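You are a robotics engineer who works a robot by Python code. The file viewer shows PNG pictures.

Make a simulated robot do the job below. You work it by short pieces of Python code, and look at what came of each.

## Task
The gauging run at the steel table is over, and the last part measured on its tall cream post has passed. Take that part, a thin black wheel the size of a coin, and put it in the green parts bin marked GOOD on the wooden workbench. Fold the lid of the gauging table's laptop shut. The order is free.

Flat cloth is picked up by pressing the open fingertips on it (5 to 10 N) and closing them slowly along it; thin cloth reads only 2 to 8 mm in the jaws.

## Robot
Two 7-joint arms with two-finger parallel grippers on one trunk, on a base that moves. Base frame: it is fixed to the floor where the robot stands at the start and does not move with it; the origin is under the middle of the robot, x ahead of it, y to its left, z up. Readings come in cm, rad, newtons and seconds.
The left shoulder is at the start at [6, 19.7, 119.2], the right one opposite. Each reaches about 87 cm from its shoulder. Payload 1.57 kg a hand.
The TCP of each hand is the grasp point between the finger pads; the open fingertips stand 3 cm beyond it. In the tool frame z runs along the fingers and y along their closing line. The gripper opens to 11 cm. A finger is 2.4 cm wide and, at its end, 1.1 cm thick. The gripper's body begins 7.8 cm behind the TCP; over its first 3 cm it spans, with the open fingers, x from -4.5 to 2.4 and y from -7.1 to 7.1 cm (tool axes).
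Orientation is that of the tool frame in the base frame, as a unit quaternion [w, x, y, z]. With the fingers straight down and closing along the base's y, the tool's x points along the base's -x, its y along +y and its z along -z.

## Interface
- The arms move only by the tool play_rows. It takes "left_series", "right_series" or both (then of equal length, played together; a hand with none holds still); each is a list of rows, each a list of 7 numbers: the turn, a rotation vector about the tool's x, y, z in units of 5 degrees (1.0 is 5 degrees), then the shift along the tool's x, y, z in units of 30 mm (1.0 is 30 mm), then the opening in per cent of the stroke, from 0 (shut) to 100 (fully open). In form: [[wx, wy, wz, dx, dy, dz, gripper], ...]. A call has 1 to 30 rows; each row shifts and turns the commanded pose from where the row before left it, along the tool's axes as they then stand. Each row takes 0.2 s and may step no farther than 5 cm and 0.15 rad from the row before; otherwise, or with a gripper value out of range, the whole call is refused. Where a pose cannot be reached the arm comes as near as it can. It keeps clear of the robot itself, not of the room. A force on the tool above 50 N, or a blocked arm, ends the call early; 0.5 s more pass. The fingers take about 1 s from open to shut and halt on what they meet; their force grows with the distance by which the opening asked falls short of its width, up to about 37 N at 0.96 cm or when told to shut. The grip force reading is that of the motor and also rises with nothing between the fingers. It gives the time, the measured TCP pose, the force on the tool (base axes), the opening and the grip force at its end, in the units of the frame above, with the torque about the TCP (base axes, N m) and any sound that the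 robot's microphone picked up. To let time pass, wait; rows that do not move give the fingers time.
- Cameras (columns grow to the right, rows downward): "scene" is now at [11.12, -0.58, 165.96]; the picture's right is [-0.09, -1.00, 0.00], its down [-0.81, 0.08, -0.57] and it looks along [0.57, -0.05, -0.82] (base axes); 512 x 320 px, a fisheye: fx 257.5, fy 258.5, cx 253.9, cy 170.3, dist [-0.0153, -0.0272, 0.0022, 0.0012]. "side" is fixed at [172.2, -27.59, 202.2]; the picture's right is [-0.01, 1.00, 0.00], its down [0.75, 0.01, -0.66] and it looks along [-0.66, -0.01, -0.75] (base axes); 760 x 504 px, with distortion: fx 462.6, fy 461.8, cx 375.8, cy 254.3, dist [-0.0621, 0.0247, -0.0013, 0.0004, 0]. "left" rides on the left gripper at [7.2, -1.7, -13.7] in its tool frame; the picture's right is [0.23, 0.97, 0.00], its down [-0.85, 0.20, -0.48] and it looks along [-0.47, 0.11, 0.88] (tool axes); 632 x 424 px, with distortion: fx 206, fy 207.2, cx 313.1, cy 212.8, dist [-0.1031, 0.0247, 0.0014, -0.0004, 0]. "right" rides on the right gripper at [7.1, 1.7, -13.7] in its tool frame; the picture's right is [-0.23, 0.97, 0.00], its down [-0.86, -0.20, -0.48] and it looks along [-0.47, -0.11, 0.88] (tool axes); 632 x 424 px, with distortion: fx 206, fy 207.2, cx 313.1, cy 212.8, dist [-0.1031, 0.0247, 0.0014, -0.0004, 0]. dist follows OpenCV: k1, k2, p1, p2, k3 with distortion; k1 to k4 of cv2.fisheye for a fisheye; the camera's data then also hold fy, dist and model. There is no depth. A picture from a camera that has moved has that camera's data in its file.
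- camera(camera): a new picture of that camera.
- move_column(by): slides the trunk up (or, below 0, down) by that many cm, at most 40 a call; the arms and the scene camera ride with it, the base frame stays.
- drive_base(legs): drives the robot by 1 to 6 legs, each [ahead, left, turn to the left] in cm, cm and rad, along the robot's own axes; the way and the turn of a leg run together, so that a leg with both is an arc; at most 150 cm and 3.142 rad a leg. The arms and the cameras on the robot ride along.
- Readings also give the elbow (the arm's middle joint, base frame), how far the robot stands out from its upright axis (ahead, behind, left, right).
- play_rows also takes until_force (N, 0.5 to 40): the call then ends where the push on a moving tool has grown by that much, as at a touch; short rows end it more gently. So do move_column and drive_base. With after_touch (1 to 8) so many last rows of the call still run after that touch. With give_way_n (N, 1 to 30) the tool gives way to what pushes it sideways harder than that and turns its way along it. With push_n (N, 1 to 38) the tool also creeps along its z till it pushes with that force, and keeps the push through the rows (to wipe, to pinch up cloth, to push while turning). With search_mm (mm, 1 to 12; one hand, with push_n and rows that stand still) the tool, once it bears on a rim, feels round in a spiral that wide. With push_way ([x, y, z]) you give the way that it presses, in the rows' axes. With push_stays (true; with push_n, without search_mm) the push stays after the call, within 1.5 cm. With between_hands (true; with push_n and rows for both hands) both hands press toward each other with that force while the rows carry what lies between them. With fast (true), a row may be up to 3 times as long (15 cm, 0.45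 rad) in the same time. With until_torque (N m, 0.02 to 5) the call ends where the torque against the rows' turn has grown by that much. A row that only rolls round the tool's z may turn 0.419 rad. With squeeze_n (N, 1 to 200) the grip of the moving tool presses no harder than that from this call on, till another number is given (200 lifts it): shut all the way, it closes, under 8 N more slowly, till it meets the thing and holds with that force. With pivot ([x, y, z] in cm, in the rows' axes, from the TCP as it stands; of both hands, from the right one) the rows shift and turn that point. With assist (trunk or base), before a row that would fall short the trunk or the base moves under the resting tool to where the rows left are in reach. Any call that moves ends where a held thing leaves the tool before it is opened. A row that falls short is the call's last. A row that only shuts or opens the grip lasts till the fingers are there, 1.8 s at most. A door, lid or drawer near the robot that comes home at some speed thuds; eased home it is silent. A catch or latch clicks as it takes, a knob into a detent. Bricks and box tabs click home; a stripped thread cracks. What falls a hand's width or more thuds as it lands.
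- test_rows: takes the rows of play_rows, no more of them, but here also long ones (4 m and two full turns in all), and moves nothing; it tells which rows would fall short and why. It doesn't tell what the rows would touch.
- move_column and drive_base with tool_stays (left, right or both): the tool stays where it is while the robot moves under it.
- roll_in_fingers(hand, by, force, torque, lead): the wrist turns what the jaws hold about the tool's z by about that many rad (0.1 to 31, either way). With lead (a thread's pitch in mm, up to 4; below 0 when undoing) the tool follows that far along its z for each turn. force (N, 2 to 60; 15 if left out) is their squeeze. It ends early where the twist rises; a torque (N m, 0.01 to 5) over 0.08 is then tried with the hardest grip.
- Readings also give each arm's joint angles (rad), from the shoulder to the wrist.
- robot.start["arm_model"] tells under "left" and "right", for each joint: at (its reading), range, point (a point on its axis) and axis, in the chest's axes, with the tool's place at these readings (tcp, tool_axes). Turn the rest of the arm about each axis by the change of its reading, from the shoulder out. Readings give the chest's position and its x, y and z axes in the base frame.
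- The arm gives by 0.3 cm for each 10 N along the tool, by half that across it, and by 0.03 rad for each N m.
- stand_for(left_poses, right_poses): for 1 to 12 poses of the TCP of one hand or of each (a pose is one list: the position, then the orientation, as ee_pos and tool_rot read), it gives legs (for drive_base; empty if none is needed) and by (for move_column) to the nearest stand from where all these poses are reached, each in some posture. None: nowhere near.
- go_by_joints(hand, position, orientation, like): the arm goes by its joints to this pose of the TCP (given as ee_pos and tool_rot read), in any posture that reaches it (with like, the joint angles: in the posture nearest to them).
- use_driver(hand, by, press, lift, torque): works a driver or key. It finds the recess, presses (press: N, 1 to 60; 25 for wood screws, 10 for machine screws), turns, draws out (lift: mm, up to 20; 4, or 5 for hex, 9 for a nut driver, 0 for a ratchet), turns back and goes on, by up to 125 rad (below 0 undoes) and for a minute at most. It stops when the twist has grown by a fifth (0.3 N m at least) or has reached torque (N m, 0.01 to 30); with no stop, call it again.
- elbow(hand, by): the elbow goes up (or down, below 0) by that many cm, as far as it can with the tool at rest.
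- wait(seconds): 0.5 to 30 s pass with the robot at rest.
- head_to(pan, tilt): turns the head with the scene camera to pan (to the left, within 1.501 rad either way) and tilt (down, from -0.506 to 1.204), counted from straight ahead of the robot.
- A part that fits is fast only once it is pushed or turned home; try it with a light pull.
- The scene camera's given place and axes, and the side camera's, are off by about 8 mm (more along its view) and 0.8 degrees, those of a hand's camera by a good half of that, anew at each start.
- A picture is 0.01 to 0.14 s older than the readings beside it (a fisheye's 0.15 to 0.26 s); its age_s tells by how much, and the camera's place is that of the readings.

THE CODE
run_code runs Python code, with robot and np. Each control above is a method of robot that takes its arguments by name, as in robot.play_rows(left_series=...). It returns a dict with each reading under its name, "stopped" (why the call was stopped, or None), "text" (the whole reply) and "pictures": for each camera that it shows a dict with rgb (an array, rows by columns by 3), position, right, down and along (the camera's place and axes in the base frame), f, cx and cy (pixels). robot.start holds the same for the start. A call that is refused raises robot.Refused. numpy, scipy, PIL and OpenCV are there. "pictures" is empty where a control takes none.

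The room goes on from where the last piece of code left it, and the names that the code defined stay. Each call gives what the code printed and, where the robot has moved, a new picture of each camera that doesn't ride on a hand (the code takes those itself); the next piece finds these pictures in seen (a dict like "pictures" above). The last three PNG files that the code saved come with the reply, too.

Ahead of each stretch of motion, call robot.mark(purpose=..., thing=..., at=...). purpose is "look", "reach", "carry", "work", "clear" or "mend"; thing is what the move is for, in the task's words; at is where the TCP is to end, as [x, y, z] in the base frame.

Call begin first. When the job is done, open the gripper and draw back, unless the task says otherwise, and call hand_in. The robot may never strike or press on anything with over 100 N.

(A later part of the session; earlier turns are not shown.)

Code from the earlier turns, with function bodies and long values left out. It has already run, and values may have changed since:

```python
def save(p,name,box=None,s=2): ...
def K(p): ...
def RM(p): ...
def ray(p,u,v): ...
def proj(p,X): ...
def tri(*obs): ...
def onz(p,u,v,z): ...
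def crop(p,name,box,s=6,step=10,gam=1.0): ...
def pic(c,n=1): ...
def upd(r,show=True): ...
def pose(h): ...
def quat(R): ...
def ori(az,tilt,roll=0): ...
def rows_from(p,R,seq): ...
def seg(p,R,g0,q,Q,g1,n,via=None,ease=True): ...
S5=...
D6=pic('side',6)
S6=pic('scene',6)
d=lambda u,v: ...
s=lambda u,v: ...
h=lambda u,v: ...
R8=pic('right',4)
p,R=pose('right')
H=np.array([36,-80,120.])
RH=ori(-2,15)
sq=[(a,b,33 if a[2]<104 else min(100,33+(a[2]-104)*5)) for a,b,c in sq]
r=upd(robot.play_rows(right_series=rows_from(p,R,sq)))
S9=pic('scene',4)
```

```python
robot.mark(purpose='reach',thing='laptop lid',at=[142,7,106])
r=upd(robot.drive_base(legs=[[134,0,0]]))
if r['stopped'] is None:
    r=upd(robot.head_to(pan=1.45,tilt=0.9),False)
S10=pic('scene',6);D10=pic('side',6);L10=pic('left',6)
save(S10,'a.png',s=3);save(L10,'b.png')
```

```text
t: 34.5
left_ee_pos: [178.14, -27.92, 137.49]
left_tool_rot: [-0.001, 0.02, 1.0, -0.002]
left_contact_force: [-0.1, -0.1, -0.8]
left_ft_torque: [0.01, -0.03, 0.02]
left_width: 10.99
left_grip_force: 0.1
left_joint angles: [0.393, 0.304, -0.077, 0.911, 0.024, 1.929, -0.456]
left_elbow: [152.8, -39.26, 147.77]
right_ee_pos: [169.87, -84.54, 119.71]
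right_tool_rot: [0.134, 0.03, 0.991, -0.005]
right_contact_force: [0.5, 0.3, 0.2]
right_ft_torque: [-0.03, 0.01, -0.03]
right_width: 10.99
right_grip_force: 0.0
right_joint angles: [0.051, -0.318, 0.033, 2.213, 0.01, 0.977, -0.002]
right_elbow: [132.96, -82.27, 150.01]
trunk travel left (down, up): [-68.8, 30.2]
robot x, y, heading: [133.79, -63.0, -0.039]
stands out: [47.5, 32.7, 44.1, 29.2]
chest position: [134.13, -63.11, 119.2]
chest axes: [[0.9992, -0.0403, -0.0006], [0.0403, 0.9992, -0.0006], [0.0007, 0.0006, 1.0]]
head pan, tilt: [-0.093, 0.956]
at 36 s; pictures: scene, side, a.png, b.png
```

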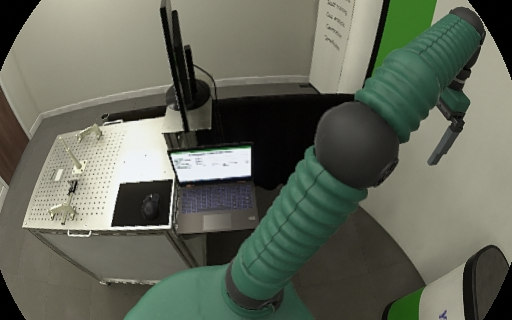

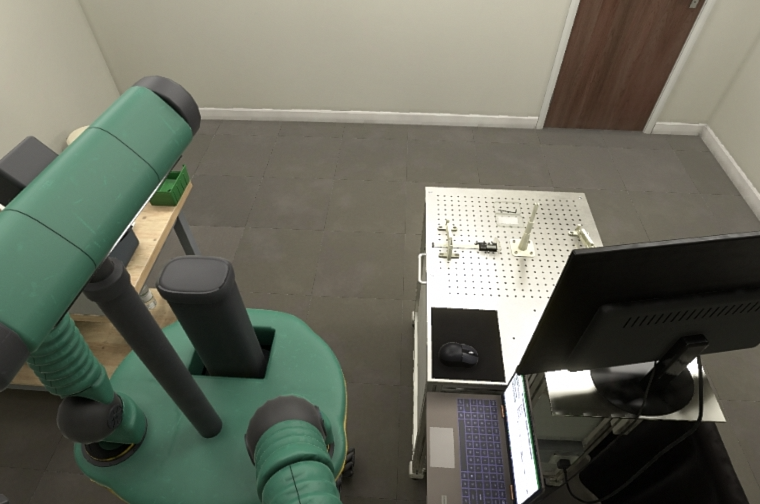

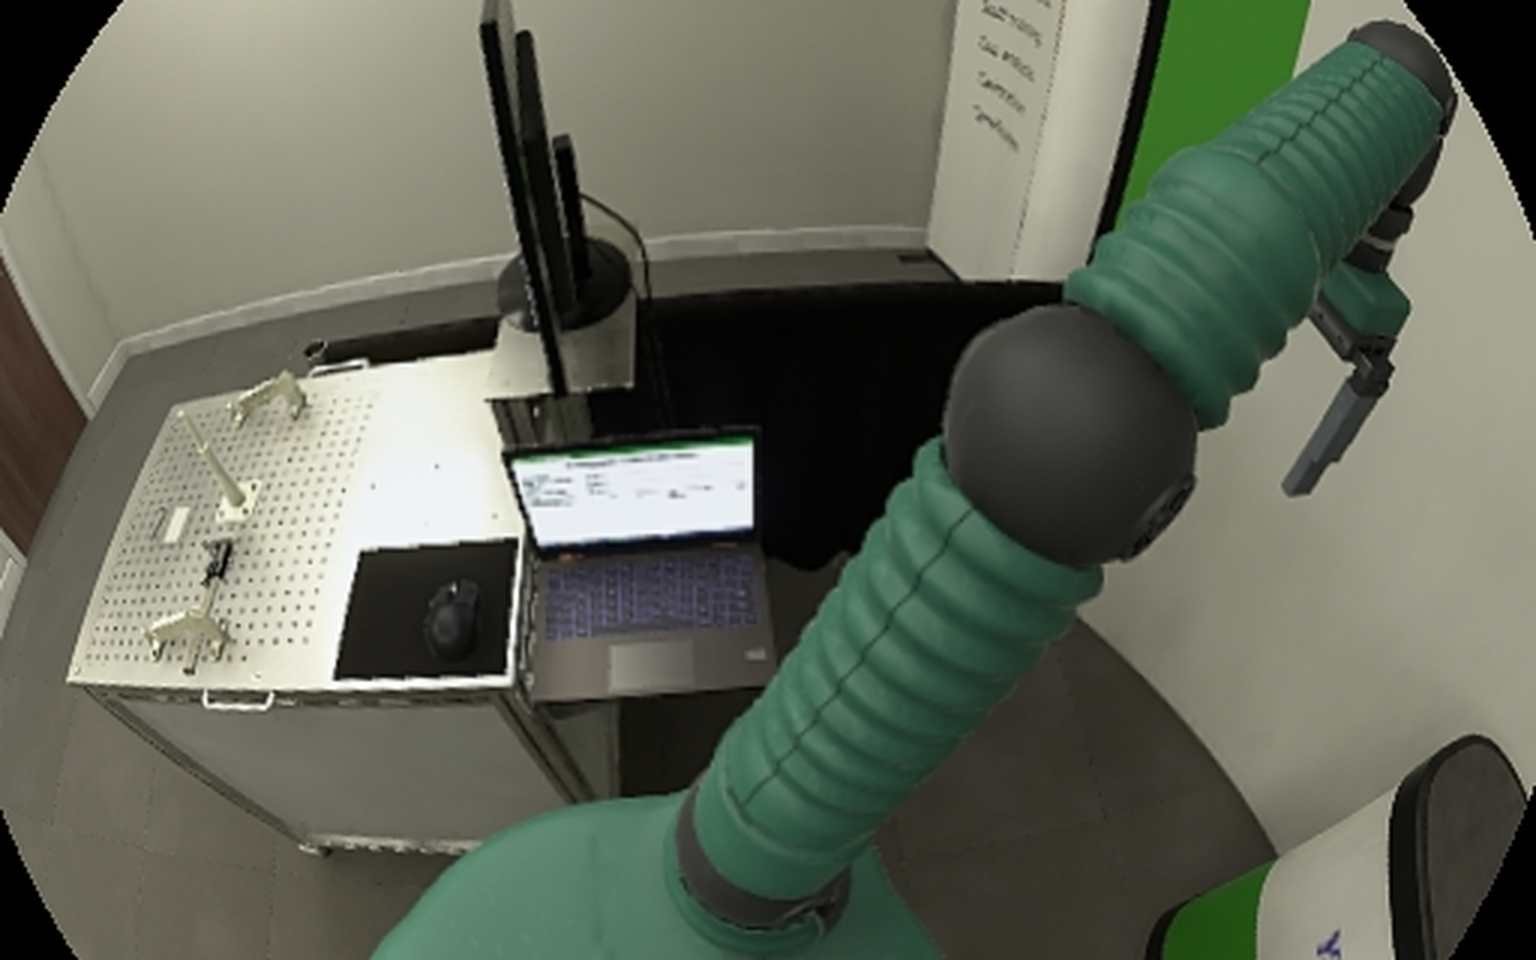

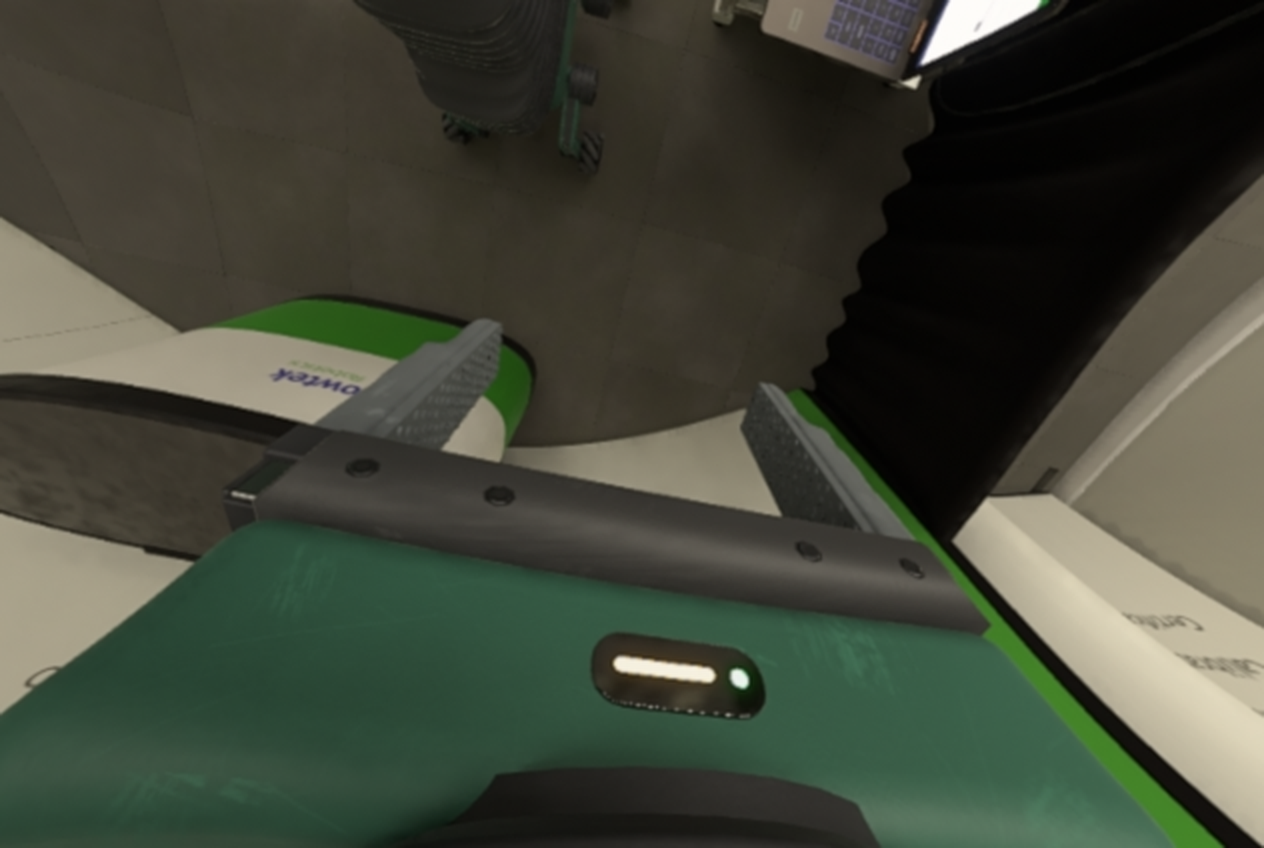

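```python
pts={'lid far':[147.6,4.5,105.3],'lid near':[119.3,6.2,105.2],'front far':[146.7,-16.7,85.2],'rear far':[147.4,3.4,85.4],'sticker':[144.9,-12.4,85.35],'mon':[128.4,.3,116.7],'shelf':[134.9,7.7,110.9],'table':[116.86,-14.95,90]}
for k,v in pts.items(): print(k,proj(S10,v),proj(L10,v))
crop(S10,'a.png',(150,105,290,250),8,gam=.55)
crop(L10,'b.png',(370,0,550,60),7,gam=.55)
```

```text
lid far [252.13  142.674] [527.903   3.738]
lid near [168.956 150.073] [ 2794.354 -3181.955]
front far [259.518 227.506] [379.547  14.677]
rear far [252.398 180.802] [449.89   38.926]
sticker [252.456 217.335] [397.946  10.412]
mon [188.406 133.498] [ 6847.732 -8355.558]
shelf [211.708 128.369] [1044.322 -540.337]
table [171.768 227.507] [ 556.298 -527.682]
at 36 s; pictures: a.png, b.png
```

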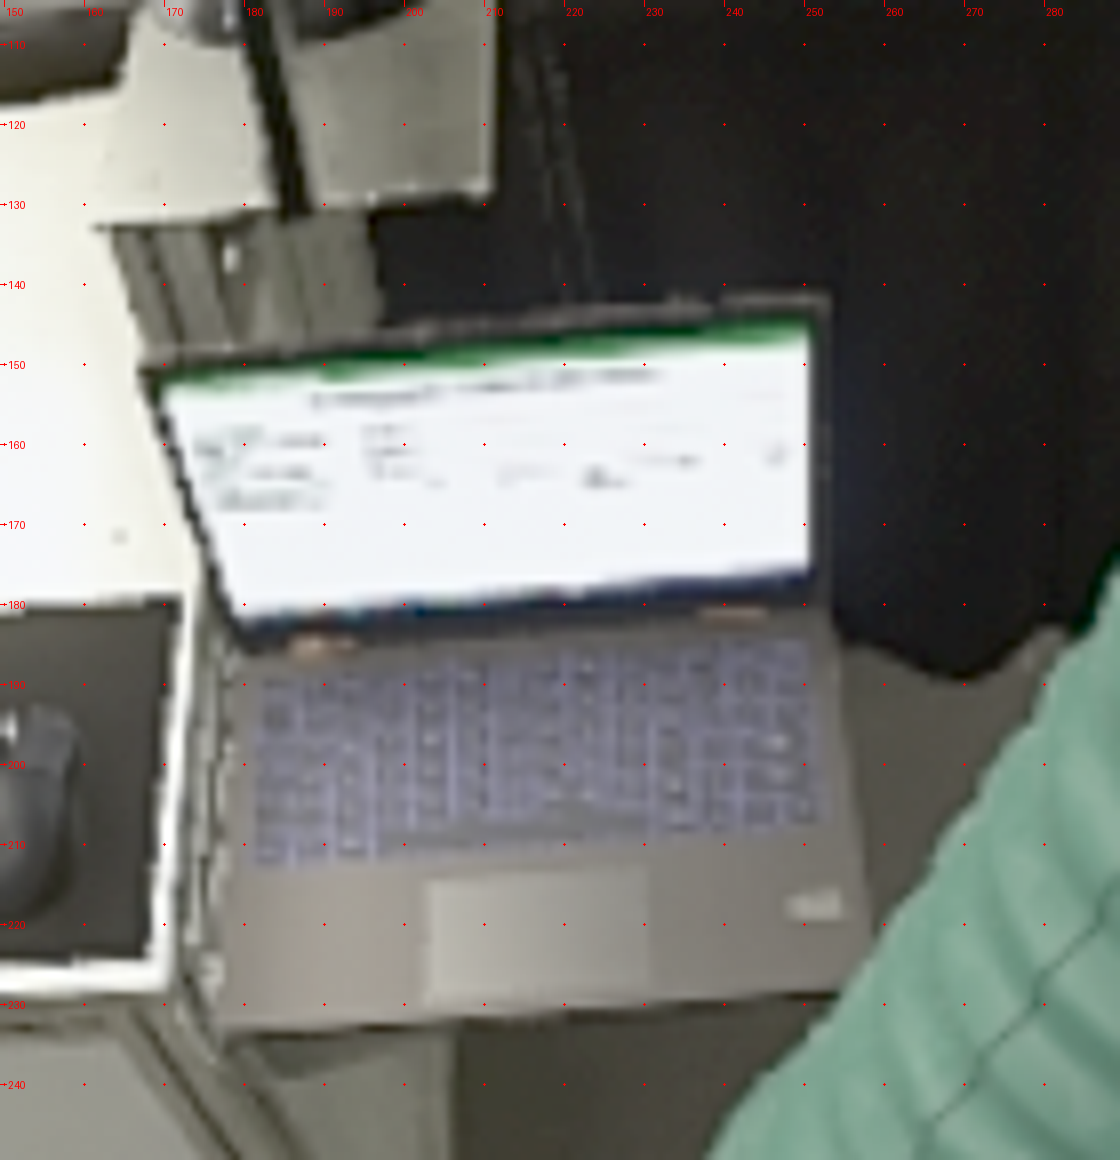

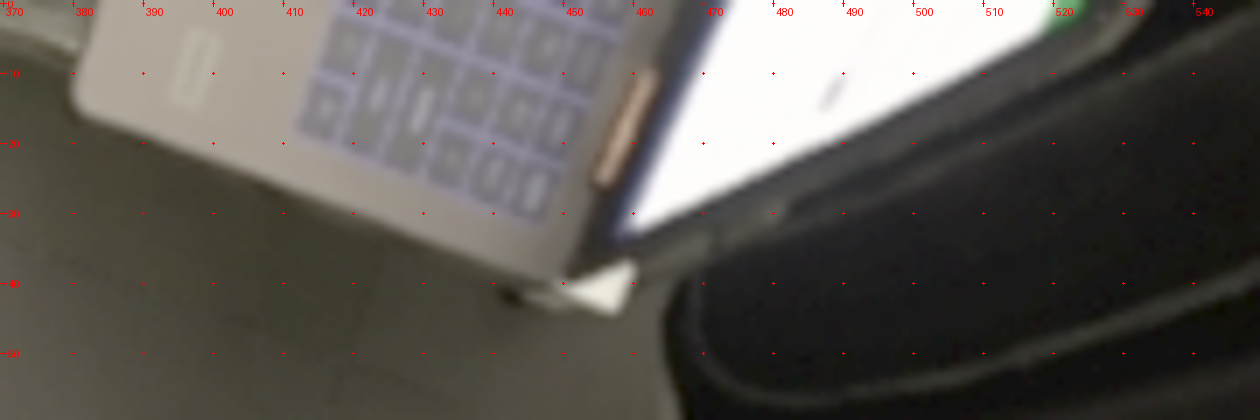

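```python
h1=tri((S10,189.8,185.3),(D10,502,410.5));h2=tri((S10,241.2,181.3),(D10,511.2,492),(L10,458.7,17.8));print(h1,h2)
print('lid far',tri((S10,252.7,141.7),(D10,542.5,489),(L10,528,5),(S6,119.8,50),(S5,221.4,33.5)))
print('monitor top',tri((S10,163,7),(D10,573,250)))
a=np.radians(-3);ex=np.array([np.cos(a),np.sin(a),0]);nb=np.array([-np.sin(a),np.cos(a),0]);ez=np.array([0,0,1.])
HG=h2[0]+ex*(141.5-h2[0][0])
RL=ori(87,0)
def lidtcp(deg,r=17.3,off=0.4):
    t=np.radians(deg);u=-nb*np.cos(t)+ez*np.sin(t);n=nb*np.sin(t)+ez*np.cos(t)
    return HG+r*u+off*n-RL.apply([1.2,0,3])
p,R=pose('left')
A=lidtcp(93)+nb*1.5+ez*6
sq=seg(p,R,100,A,RL,0,18,via=[[163,2,128]])
full=sq+[(lidtcp(93)+nb*1.5,RL,0)]+[(lidtcp(t),RL,0) for t in (90,75,60,45,30,15,0,-3)]
print(HG,A,lidtcp(93),lidtcp(0))
rows=rows_from(p,R,full)
print(np.linalg.norm(np.array(rows)[:18,3:6],axis=1).max()*3,np.radians(np.linalg.norm(np.array(rows)[:18,:3],axis=1).max()*5),robot.test_rows(left_series=rows)['text'])
```

```text
(array([122.912,   4.902,  85.526]), [0.17, 0.17]) (array([143.03 ,   3.662,  85.624]), [0.03, 0.16, 0.19])
lid far (array([147.705,   4.604, 105.336]), [0.24, 0.23, 0.04, 0.29, 0.2])
monitor top (array([128.532,  -0.277, 154.177]), [0.04, 0.04])
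[141.502   3.742  85.624] [141.712   7.741 111.88 ] [141.633   6.243 105.88 ] [140.659 -12.336  89.024]
4.336577326278803 0.11650860310728486 every row is in reach
at 36 s; pictures: scene, side
```

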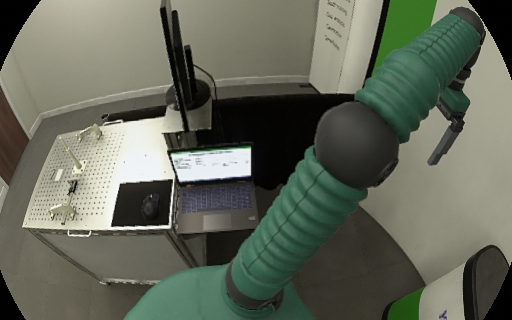

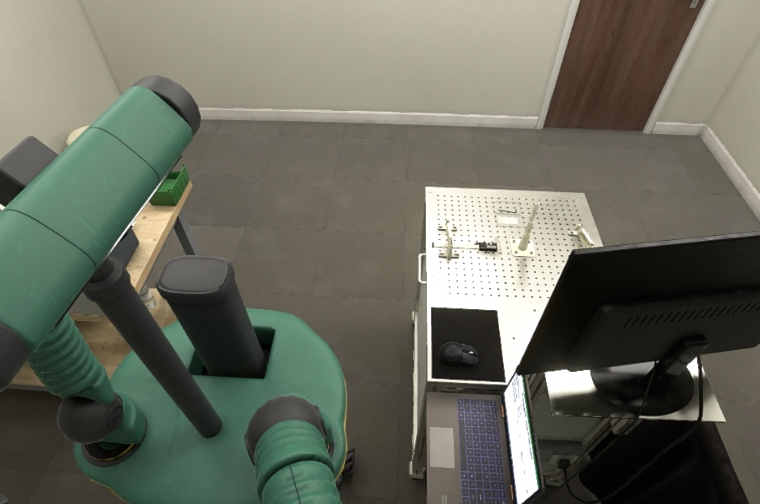

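```python
robot.mark(purpose='reach',thing='laptop lid',at=[float(v) for v in lidtcp(93)])
r=upd(robot.play_rows(left_series=rows_from(p,R,sq)))
L11=pic('left',4);D11=pic('side',4)
save(np.rot90((255*(L11['rgb']/255.)**.7).astype(np.uint8),2).copy(),'a.png');crop(D11,'b.png',(400,300,760,504),3,step=50,gam=.6)
print([631,423]-proj(L11,[147.7,4.6,105.3]),[631,423]-proj(L11,h2[0]),[631,423]-proj(L11,pose('left')[0]+pose('left')[1].apply([1.2,0,3])))
```

```text
t: 41.2
left_ee_pos: [141.73, 7.96, 111.93]
left_tool_rot: [0.0, -0.688, 0.726, 0.002]
left_contact_force: [0.1, -0.2, 0.1]
left_ft_torque: [0.02, 0.0, -0.01]
left_width: 0.0
left_grip_force: 28.9
left_joint angles: [1.258, 0.67, -0.553, 1.269, 0.344, 1.292, -0.25]
left_elbow: [146.64, -23.0, 141.77]
right_ee_pos: [170.06, -84.59, 119.77]
right_tool_rot: [0.134, 0.03, 0.991, -0.005]
right_contact_force: [0.1, -0.1, -0.5]
right_ft_torque: [0.01, 0.02, 0.0]
right_width: 10.99
right_grip_force: 0.1
right_joint angles: [0.051, -0.314, 0.03, 2.211, 0.012, 0.976, -0.007]
right_elbow: [133.02, -82.63, 150.03]
left joints allow a turn about the tool's z of: [3.142, -3.665]
trunk travel left (down, up): [-68.8, 30.2]
robot x, y, heading: [133.77, -62.99, -0.039]
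stands out: [38.9, 32.8, 75.8, 29.2]
chest position: [134.05, -62.87, 119.13]
chest axes: [[0.9992, -0.0403, -0.0004], [0.0403, 0.9992, -0.0019], [0.0005, 0.0019, 1.0]]
head pan, tilt: [1.45, 0.899]
[372.972 284.153] [321.109 302.214] [314.379 239.698]
at 41 s; pictures: scene, side, a.png, b.png
```

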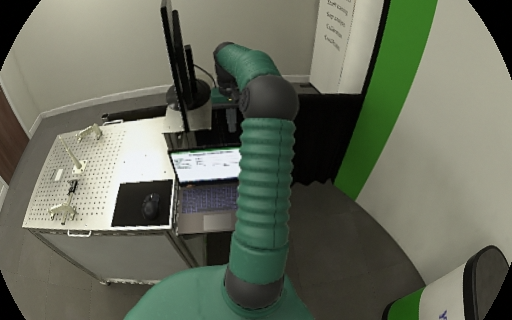

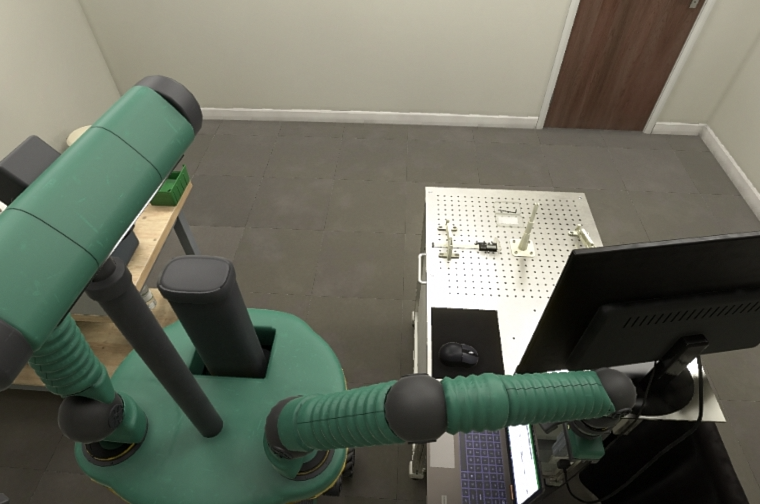

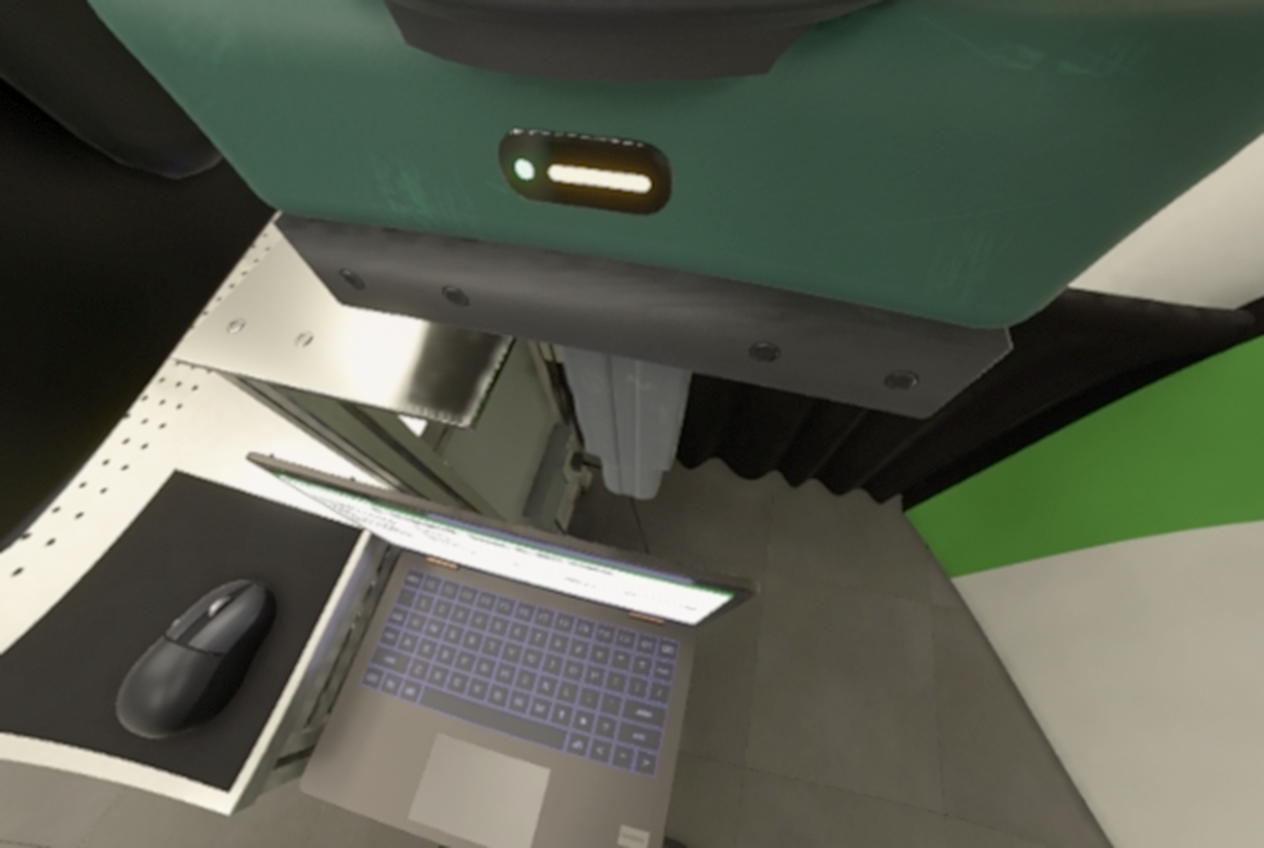

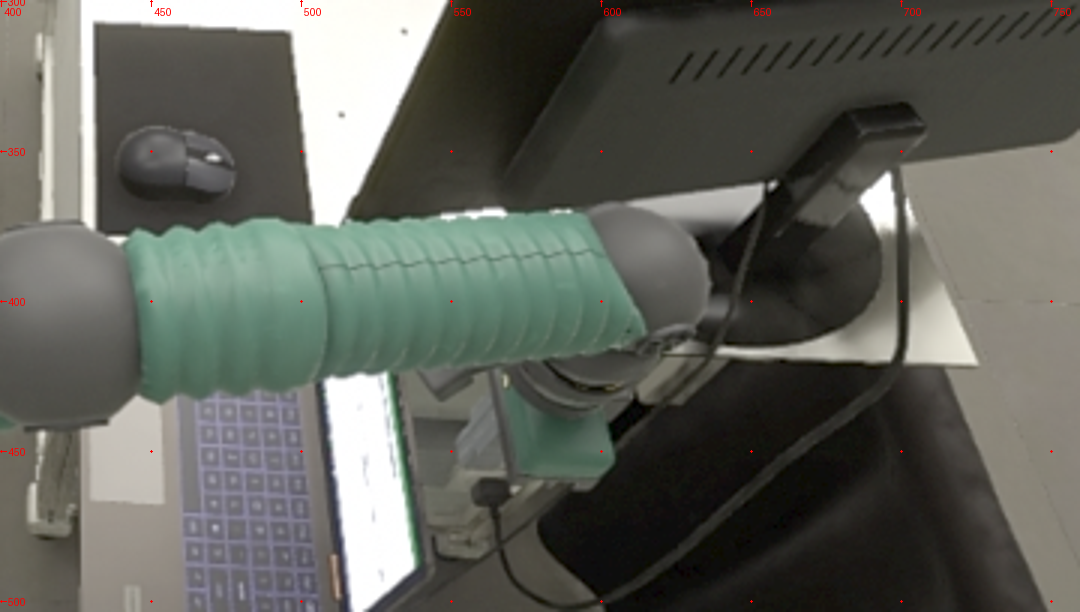

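```python
p,R=pose('left')
sq=seg(p,R,0,lidtcp(93)+nb*.7,RL,0,5,via=[lidtcp(93)+nb*1.7+ez*.5])
r=upd(robot.play_rows(left_series=rows_from(p,R,sq)),False);print(r['stopped'],r['left_ee_pos'],r['left_contact_force'])
if r['stopped'] is None and np.linalg.norm(r['left_contact_force'])<4:
    robot.mark(purpose='work',thing='fold the laptop lid shut',at=[float(v) for v in lidtcp(0)])
    p,R=pose('left')
    r=upd(robot.play_rows(left_series=rows_from(p,R,[(lidtcp(t),RL,0) for t in np.linspace(93.5,75,12)]),until_force=9))
L12=pic('left',4);D12=pic('side',4)
save(np.rot90((255*(L12['rgb']/255.)**.7).astype(np.uint8),2).copy(),'a.png');crop(D12,'b.png',(400,300,760,504),3,step=50,gam=.6)
```

```text
None [141.67, 6.77, 105.96] [0.7, 0.4, 0.5]
t: 45.3
left_ee_pos: [141.29, 0.86, 105.64]
left_tool_rot: [0.002, -0.687, 0.726, 0.005]
left_contact_force: [0.5, 1.9, 0.1]
left_ft_torque: [0.07, -0.02, 0.02]
left_width: 0.0
left_grip_force: 28.8
left_joint angles: [1.168, 0.518, -0.56, 1.742, 0.325, 0.963, -0.295]
left_elbow: [146.96, -26.53, 144.72]
right_ee_pos: [170.06, -84.59, 119.77]
right_tool_rot: [0.134, 0.03, 0.991, -0.005]
right_contact_force: [0.5, -0.2, -0.2]
right_ft_torque: [0.0, -0.01, 0.02]
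right_width: 10.99
right_grip_force: 0.0
right_joint angles: [0.051, -0.314, 0.03, 2.211, 0.012, 0.976, -0.007]
right_elbow: [133.02, -82.63, 150.03]
left joints allow a turn about the tool's z of: [3.316, -3.84]
trunk travel left (down, up): [-68.8, 30.2]
robot x, y, heading: [133.77, -62.99, -0.039]
stands out: [38.9, 32.8, 68.9, 29.2]
chest position: [134.05, -62.86, 119.13]
chest axes: [[0.9992, -0.0403, -0.0005], [0.0403, 0.9992, -0.002], [0.0005, 0.0019, 1.0]]
head pan, tilt: [1.45, 0.899]
at 45 s; pictures: scene, side, a.png, b.png
```

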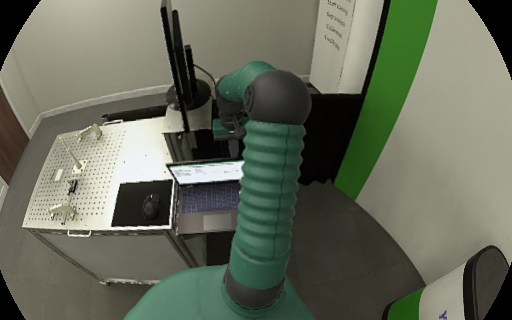

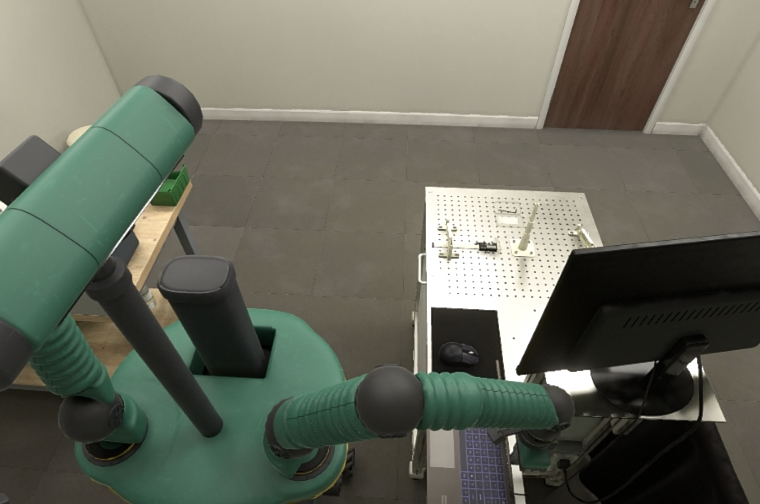

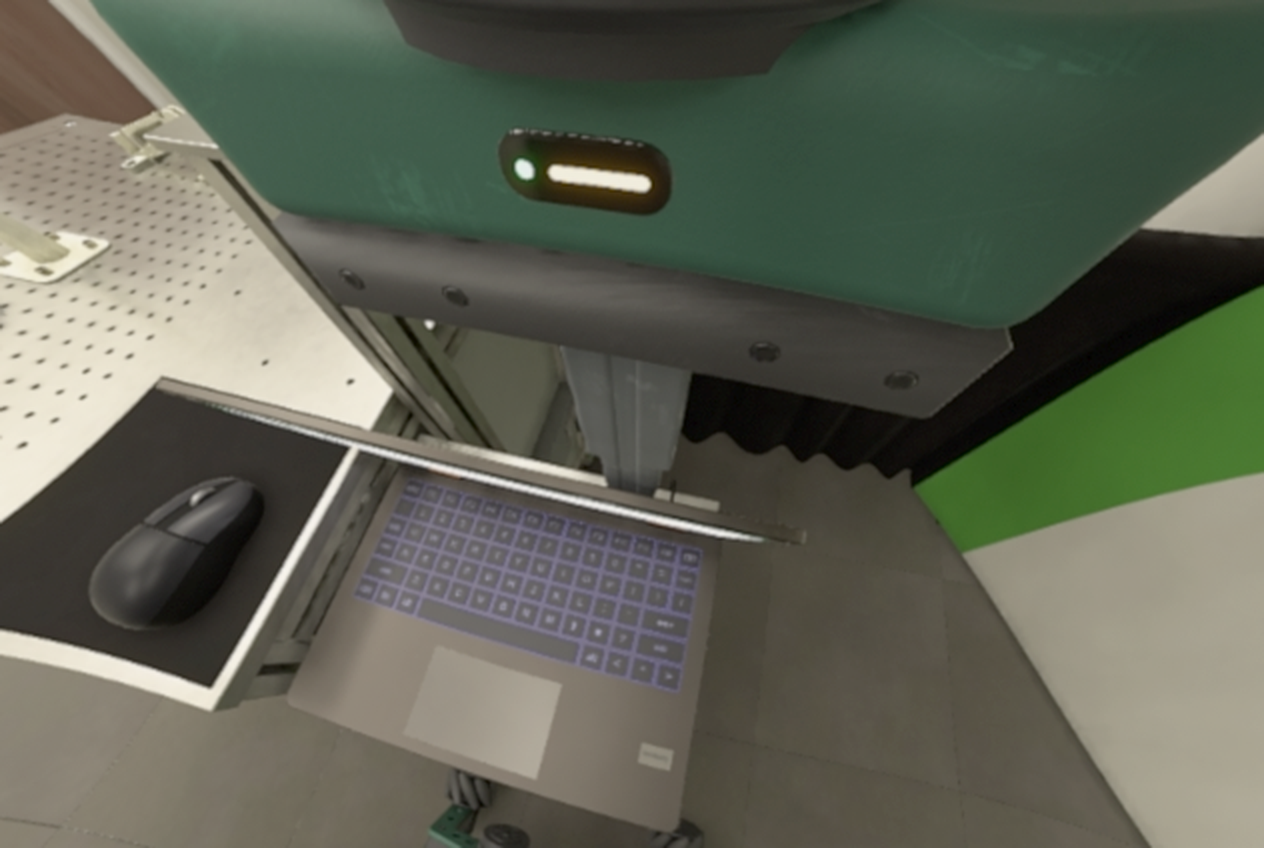

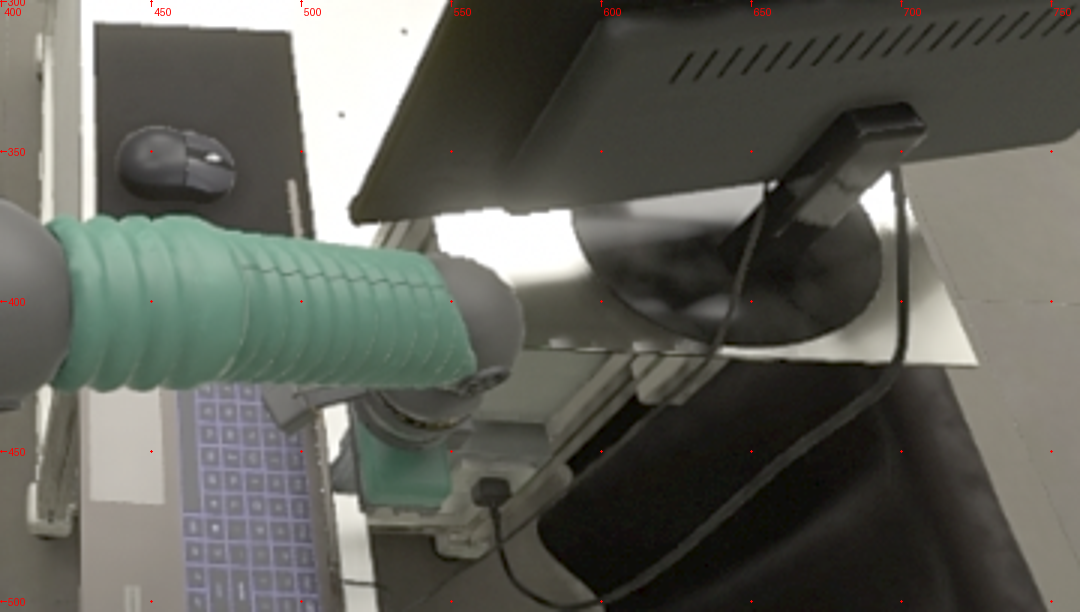

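```python
p,R=pose('left')
ang=[72,67.5,62,56,50,44,38,32,26,21,16.5,13,10.5,9]
r=upd(robot.play_rows(left_series=rows_from(p,R,[(lidtcp(t),RL,0) for t in ang])),False);print(r['stopped'],r['left_ee_pos'],r['left_contact_force'],[ (k,v) for k,v in r.items() if k not in robot.start and 'allow' not in k])
if r['stopped'] is None and np.linalg.norm(r['left_contact_force'])<6:
    p,R=pose('left')
    r=upd(robot.play_rows(left_series=rows_from(p,R,[(lidtcp(t),RL,0) for t in [7.7,6.4,5.2,4.1,3.1,2.2,1.5,.9,.3,-.3,-.9,-1.5,-2.1,-2.7]]),until_force=4))
L13=pic('left',4);D13=pic('side',4);S13=pic('scene',4)
save(np.rot90((255*(L13['rgb']/255.)**.7).astype(np.uint8),2).copy(),'a.png');crop(D13,'b.png',(380,340,580,504),5,step=20,gam=.6);crop(S13,'c.png',(150,150,270,250),8,gam=.6)
```

```text
None [140.89, -12.14, 91.64] [0.5, 1.2, -0.2] []
t: 51.4
left_ee_pos: [140.7, -12.42, 89.12]
left_tool_rot: [-0.002, -0.69, 0.724, -0.002]
left_contact_force: [0.6, -0.1, 1.8]
left_ft_torque: [0.01, -0.04, 0.0]
left_width: 0.0
left_grip_force: 29.0
left_joint angles: [1.367, 0.627, -0.272, 2.299, 0.595, 0.286, -0.602]
left_elbow: [144.89, -23.15, 142.42]
right_ee_pos: [170.05, -84.61, 119.76]
right_tool_rot: [0.134, 0.03, 0.991, -0.005]
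right_contact_force: [-0.9, -0.8, 1.2]
right_ft_torque: [0.0, 0.01, 0.02]
right_width: 10.99
right_grip_force: 0.0
right_joint angles: [0.051, -0.314, 0.033, 2.211, 0.01, 0.977, -0.002]
right_elbow: [133.02, -82.63, 150.03]
left joints allow a turn about the tool's z of: [3.84, -4.189]
trunk travel left (down, up): [-68.8, 30.2]
robot x, y, heading: [133.77, -62.99, -0.039]
stands out: [38.9, 32.8, 56.5, 29.2]
chest position: [134.18, -63.0, 119.14]
chest axes: [[0.9992, -0.0402, -0.0004], [0.0402, 0.9992, -0.0008], [0.0005, 0.0008, 1.0]]
head pan, tilt: [1.45, 0.899]
stopped in row 12 (left hand): the force on the tool changed by as much as was asked; the commanded pose now lies on the row's line, as far along as the tool got
at 51 s; pictures: scene, side, a.png, b.png, c.png
```

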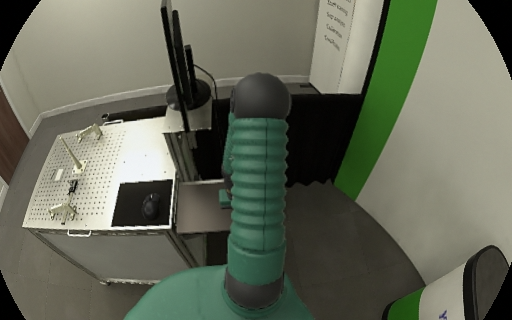

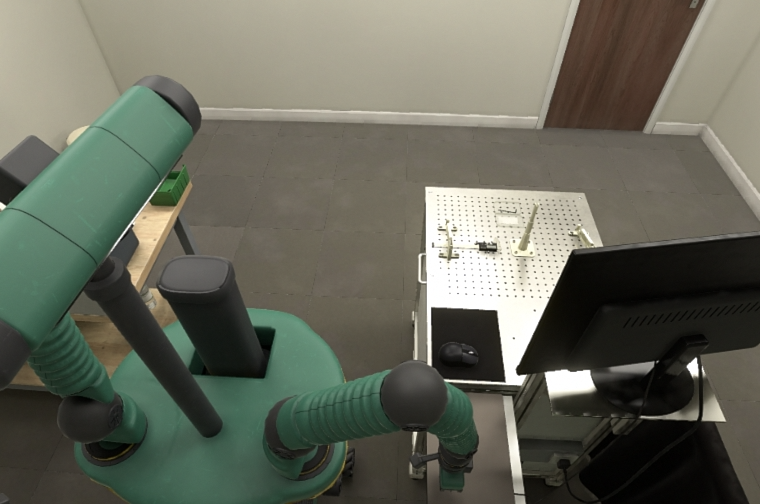

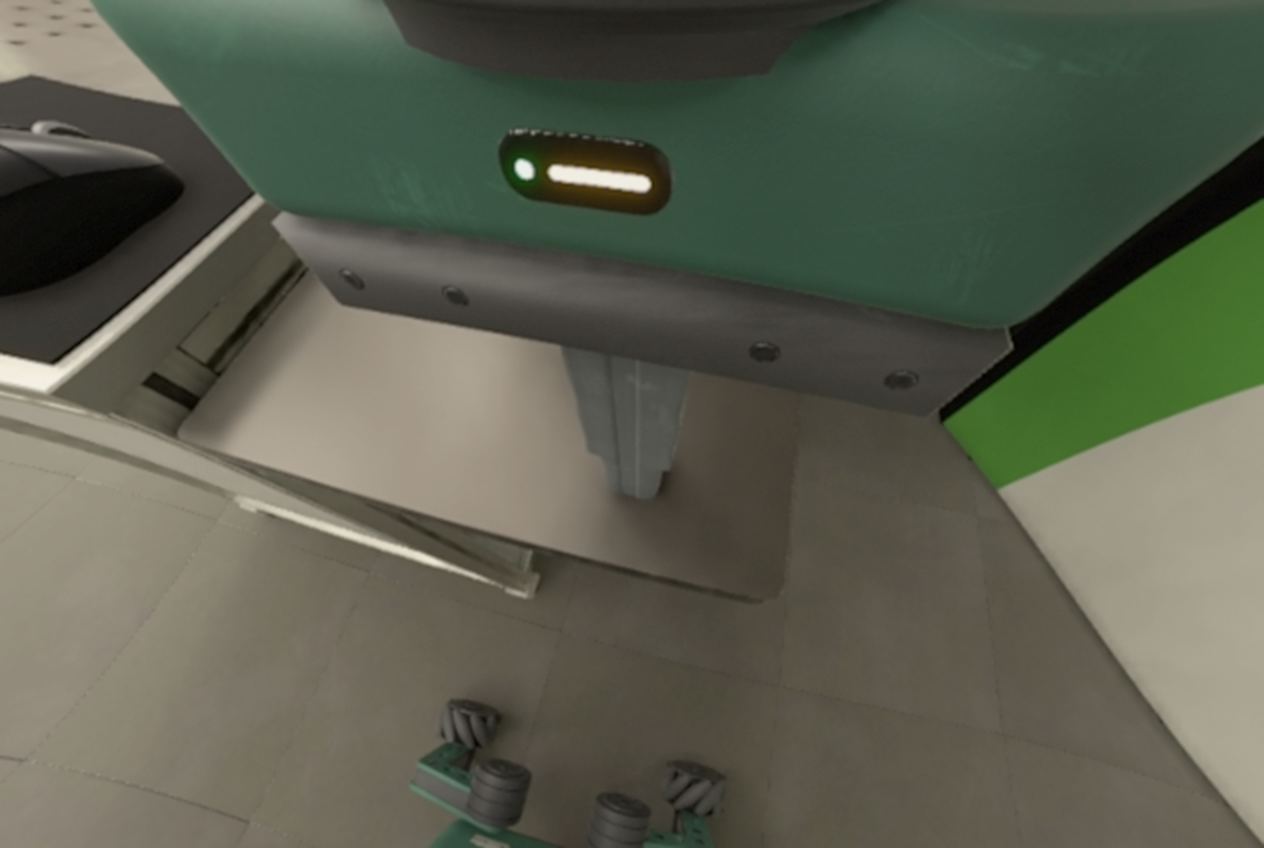

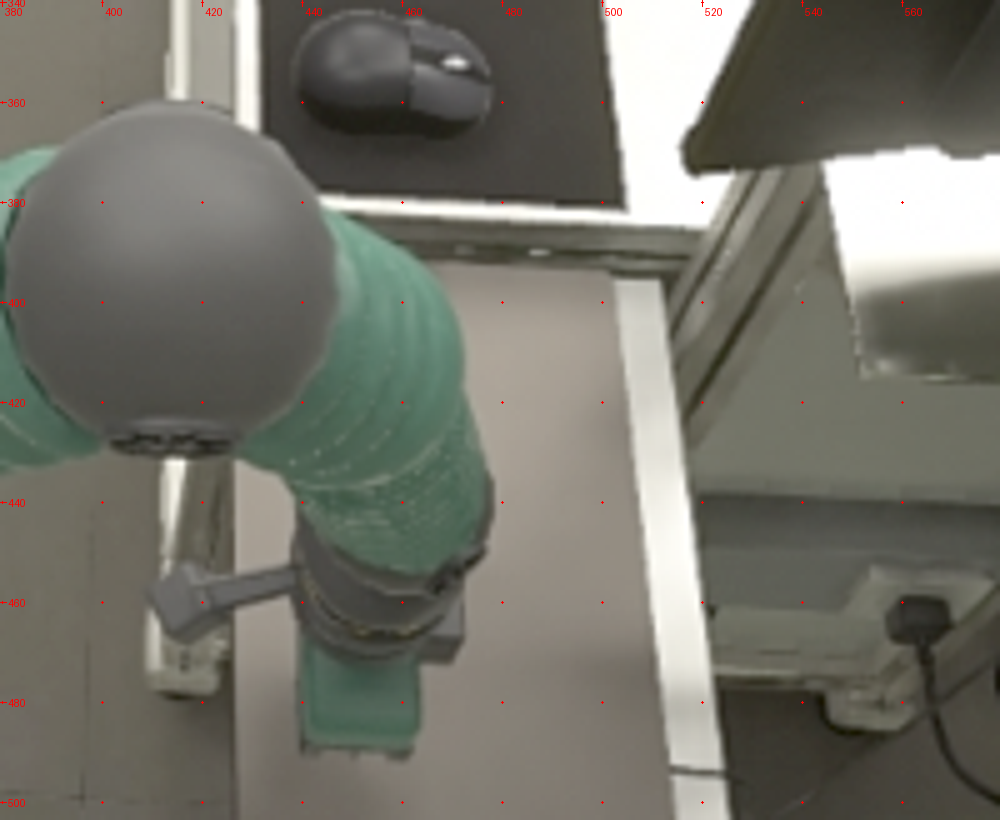

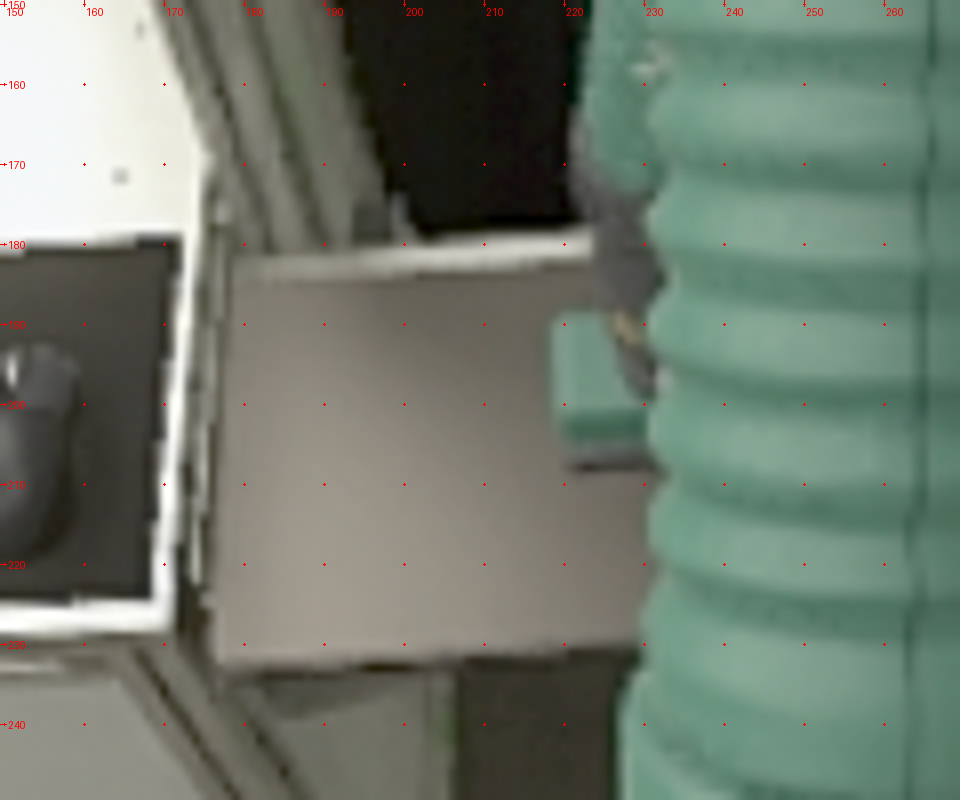

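```python
p,R=pose('left')
E=np.array([170,-22,106.]);RE=ori(38,0)
robot.mark(purpose='clear',thing='laptop lid',at=[float(v) for v in E])
sq=seg(p,R,0,E,RE,100,13,via=[p+[2,0,15]])
t=robot.test_rows(left_series=rows_from(p,R,sq))['text'];print(t)
if 'every row' in t:
    r=upd(robot.play_rows(left_series=rows_from(p,R,sq)))
L14=pic('left',6);D14=pic('side',6);S14=pic('scene',6)
c=proj(L14,[143,-10,85.5]);print(c)
crop(L14,'a.png',(int(c[0])-90,max(0,int(c[1])-70),int(c[0])+110,int(c[1])+70),6,step=20,gam=.7);save(D14,'b.png');crop(S14,'c.png',(150,105,290,250),8,gam=.55)
```

```text
every row is in reach
t: 54.9
left_ee_pos: [169.97, -22.09, 106.03]
left_tool_rot: [0.003, -0.325, 0.946, 0.004]
left_contact_force: [-0.1, 0.9, 0.2]
left_ft_torque: [-0.03, -0.02, 0.02]
left_width: 10.97
left_grip_force: 0.0
left_joint angles: [0.483, 0.236, -0.213, 2.075, 0.061, 0.829, -0.03]
left_elbow: [150.03, -38.76, 148.63]
right_ee_pos: [170.01, -84.56, 119.76]
right_tool_rot: [0.134, 0.03, 0.991, -0.005]
right_contact_force: [0.0, 1.2, 0.6]
right_ft_torque: [0.03, -0.03, -0.03]
right_width: 10.99
right_grip_force: 0.1
right_joint angles: [0.051, -0.314, 0.033, 2.211, 0.01, 0.977, -0.002]
right_elbow: [133.02, -82.63, 150.03]
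left joints allow a turn about the tool's z of: [3.142, -4.014]
trunk travel left (down, up): [-68.8, 30.2]
robot x, y, heading: [133.77, -62.99, -0.039]
stands out: [39.8, 32.7, 48.6, 29.2]
chest position: [134.12, -63.17, 119.07]
chest axes: [[0.9992, -0.0403, -0.0011], [0.0403, 0.9992, -0.0007], [0.0012, 0.0007, 1.0]]
head pan, tilt: [1.45, 0.899]
[490.556 109.314]
at 55 s; pictures: scene, side, a.png, b.png, c.png
```

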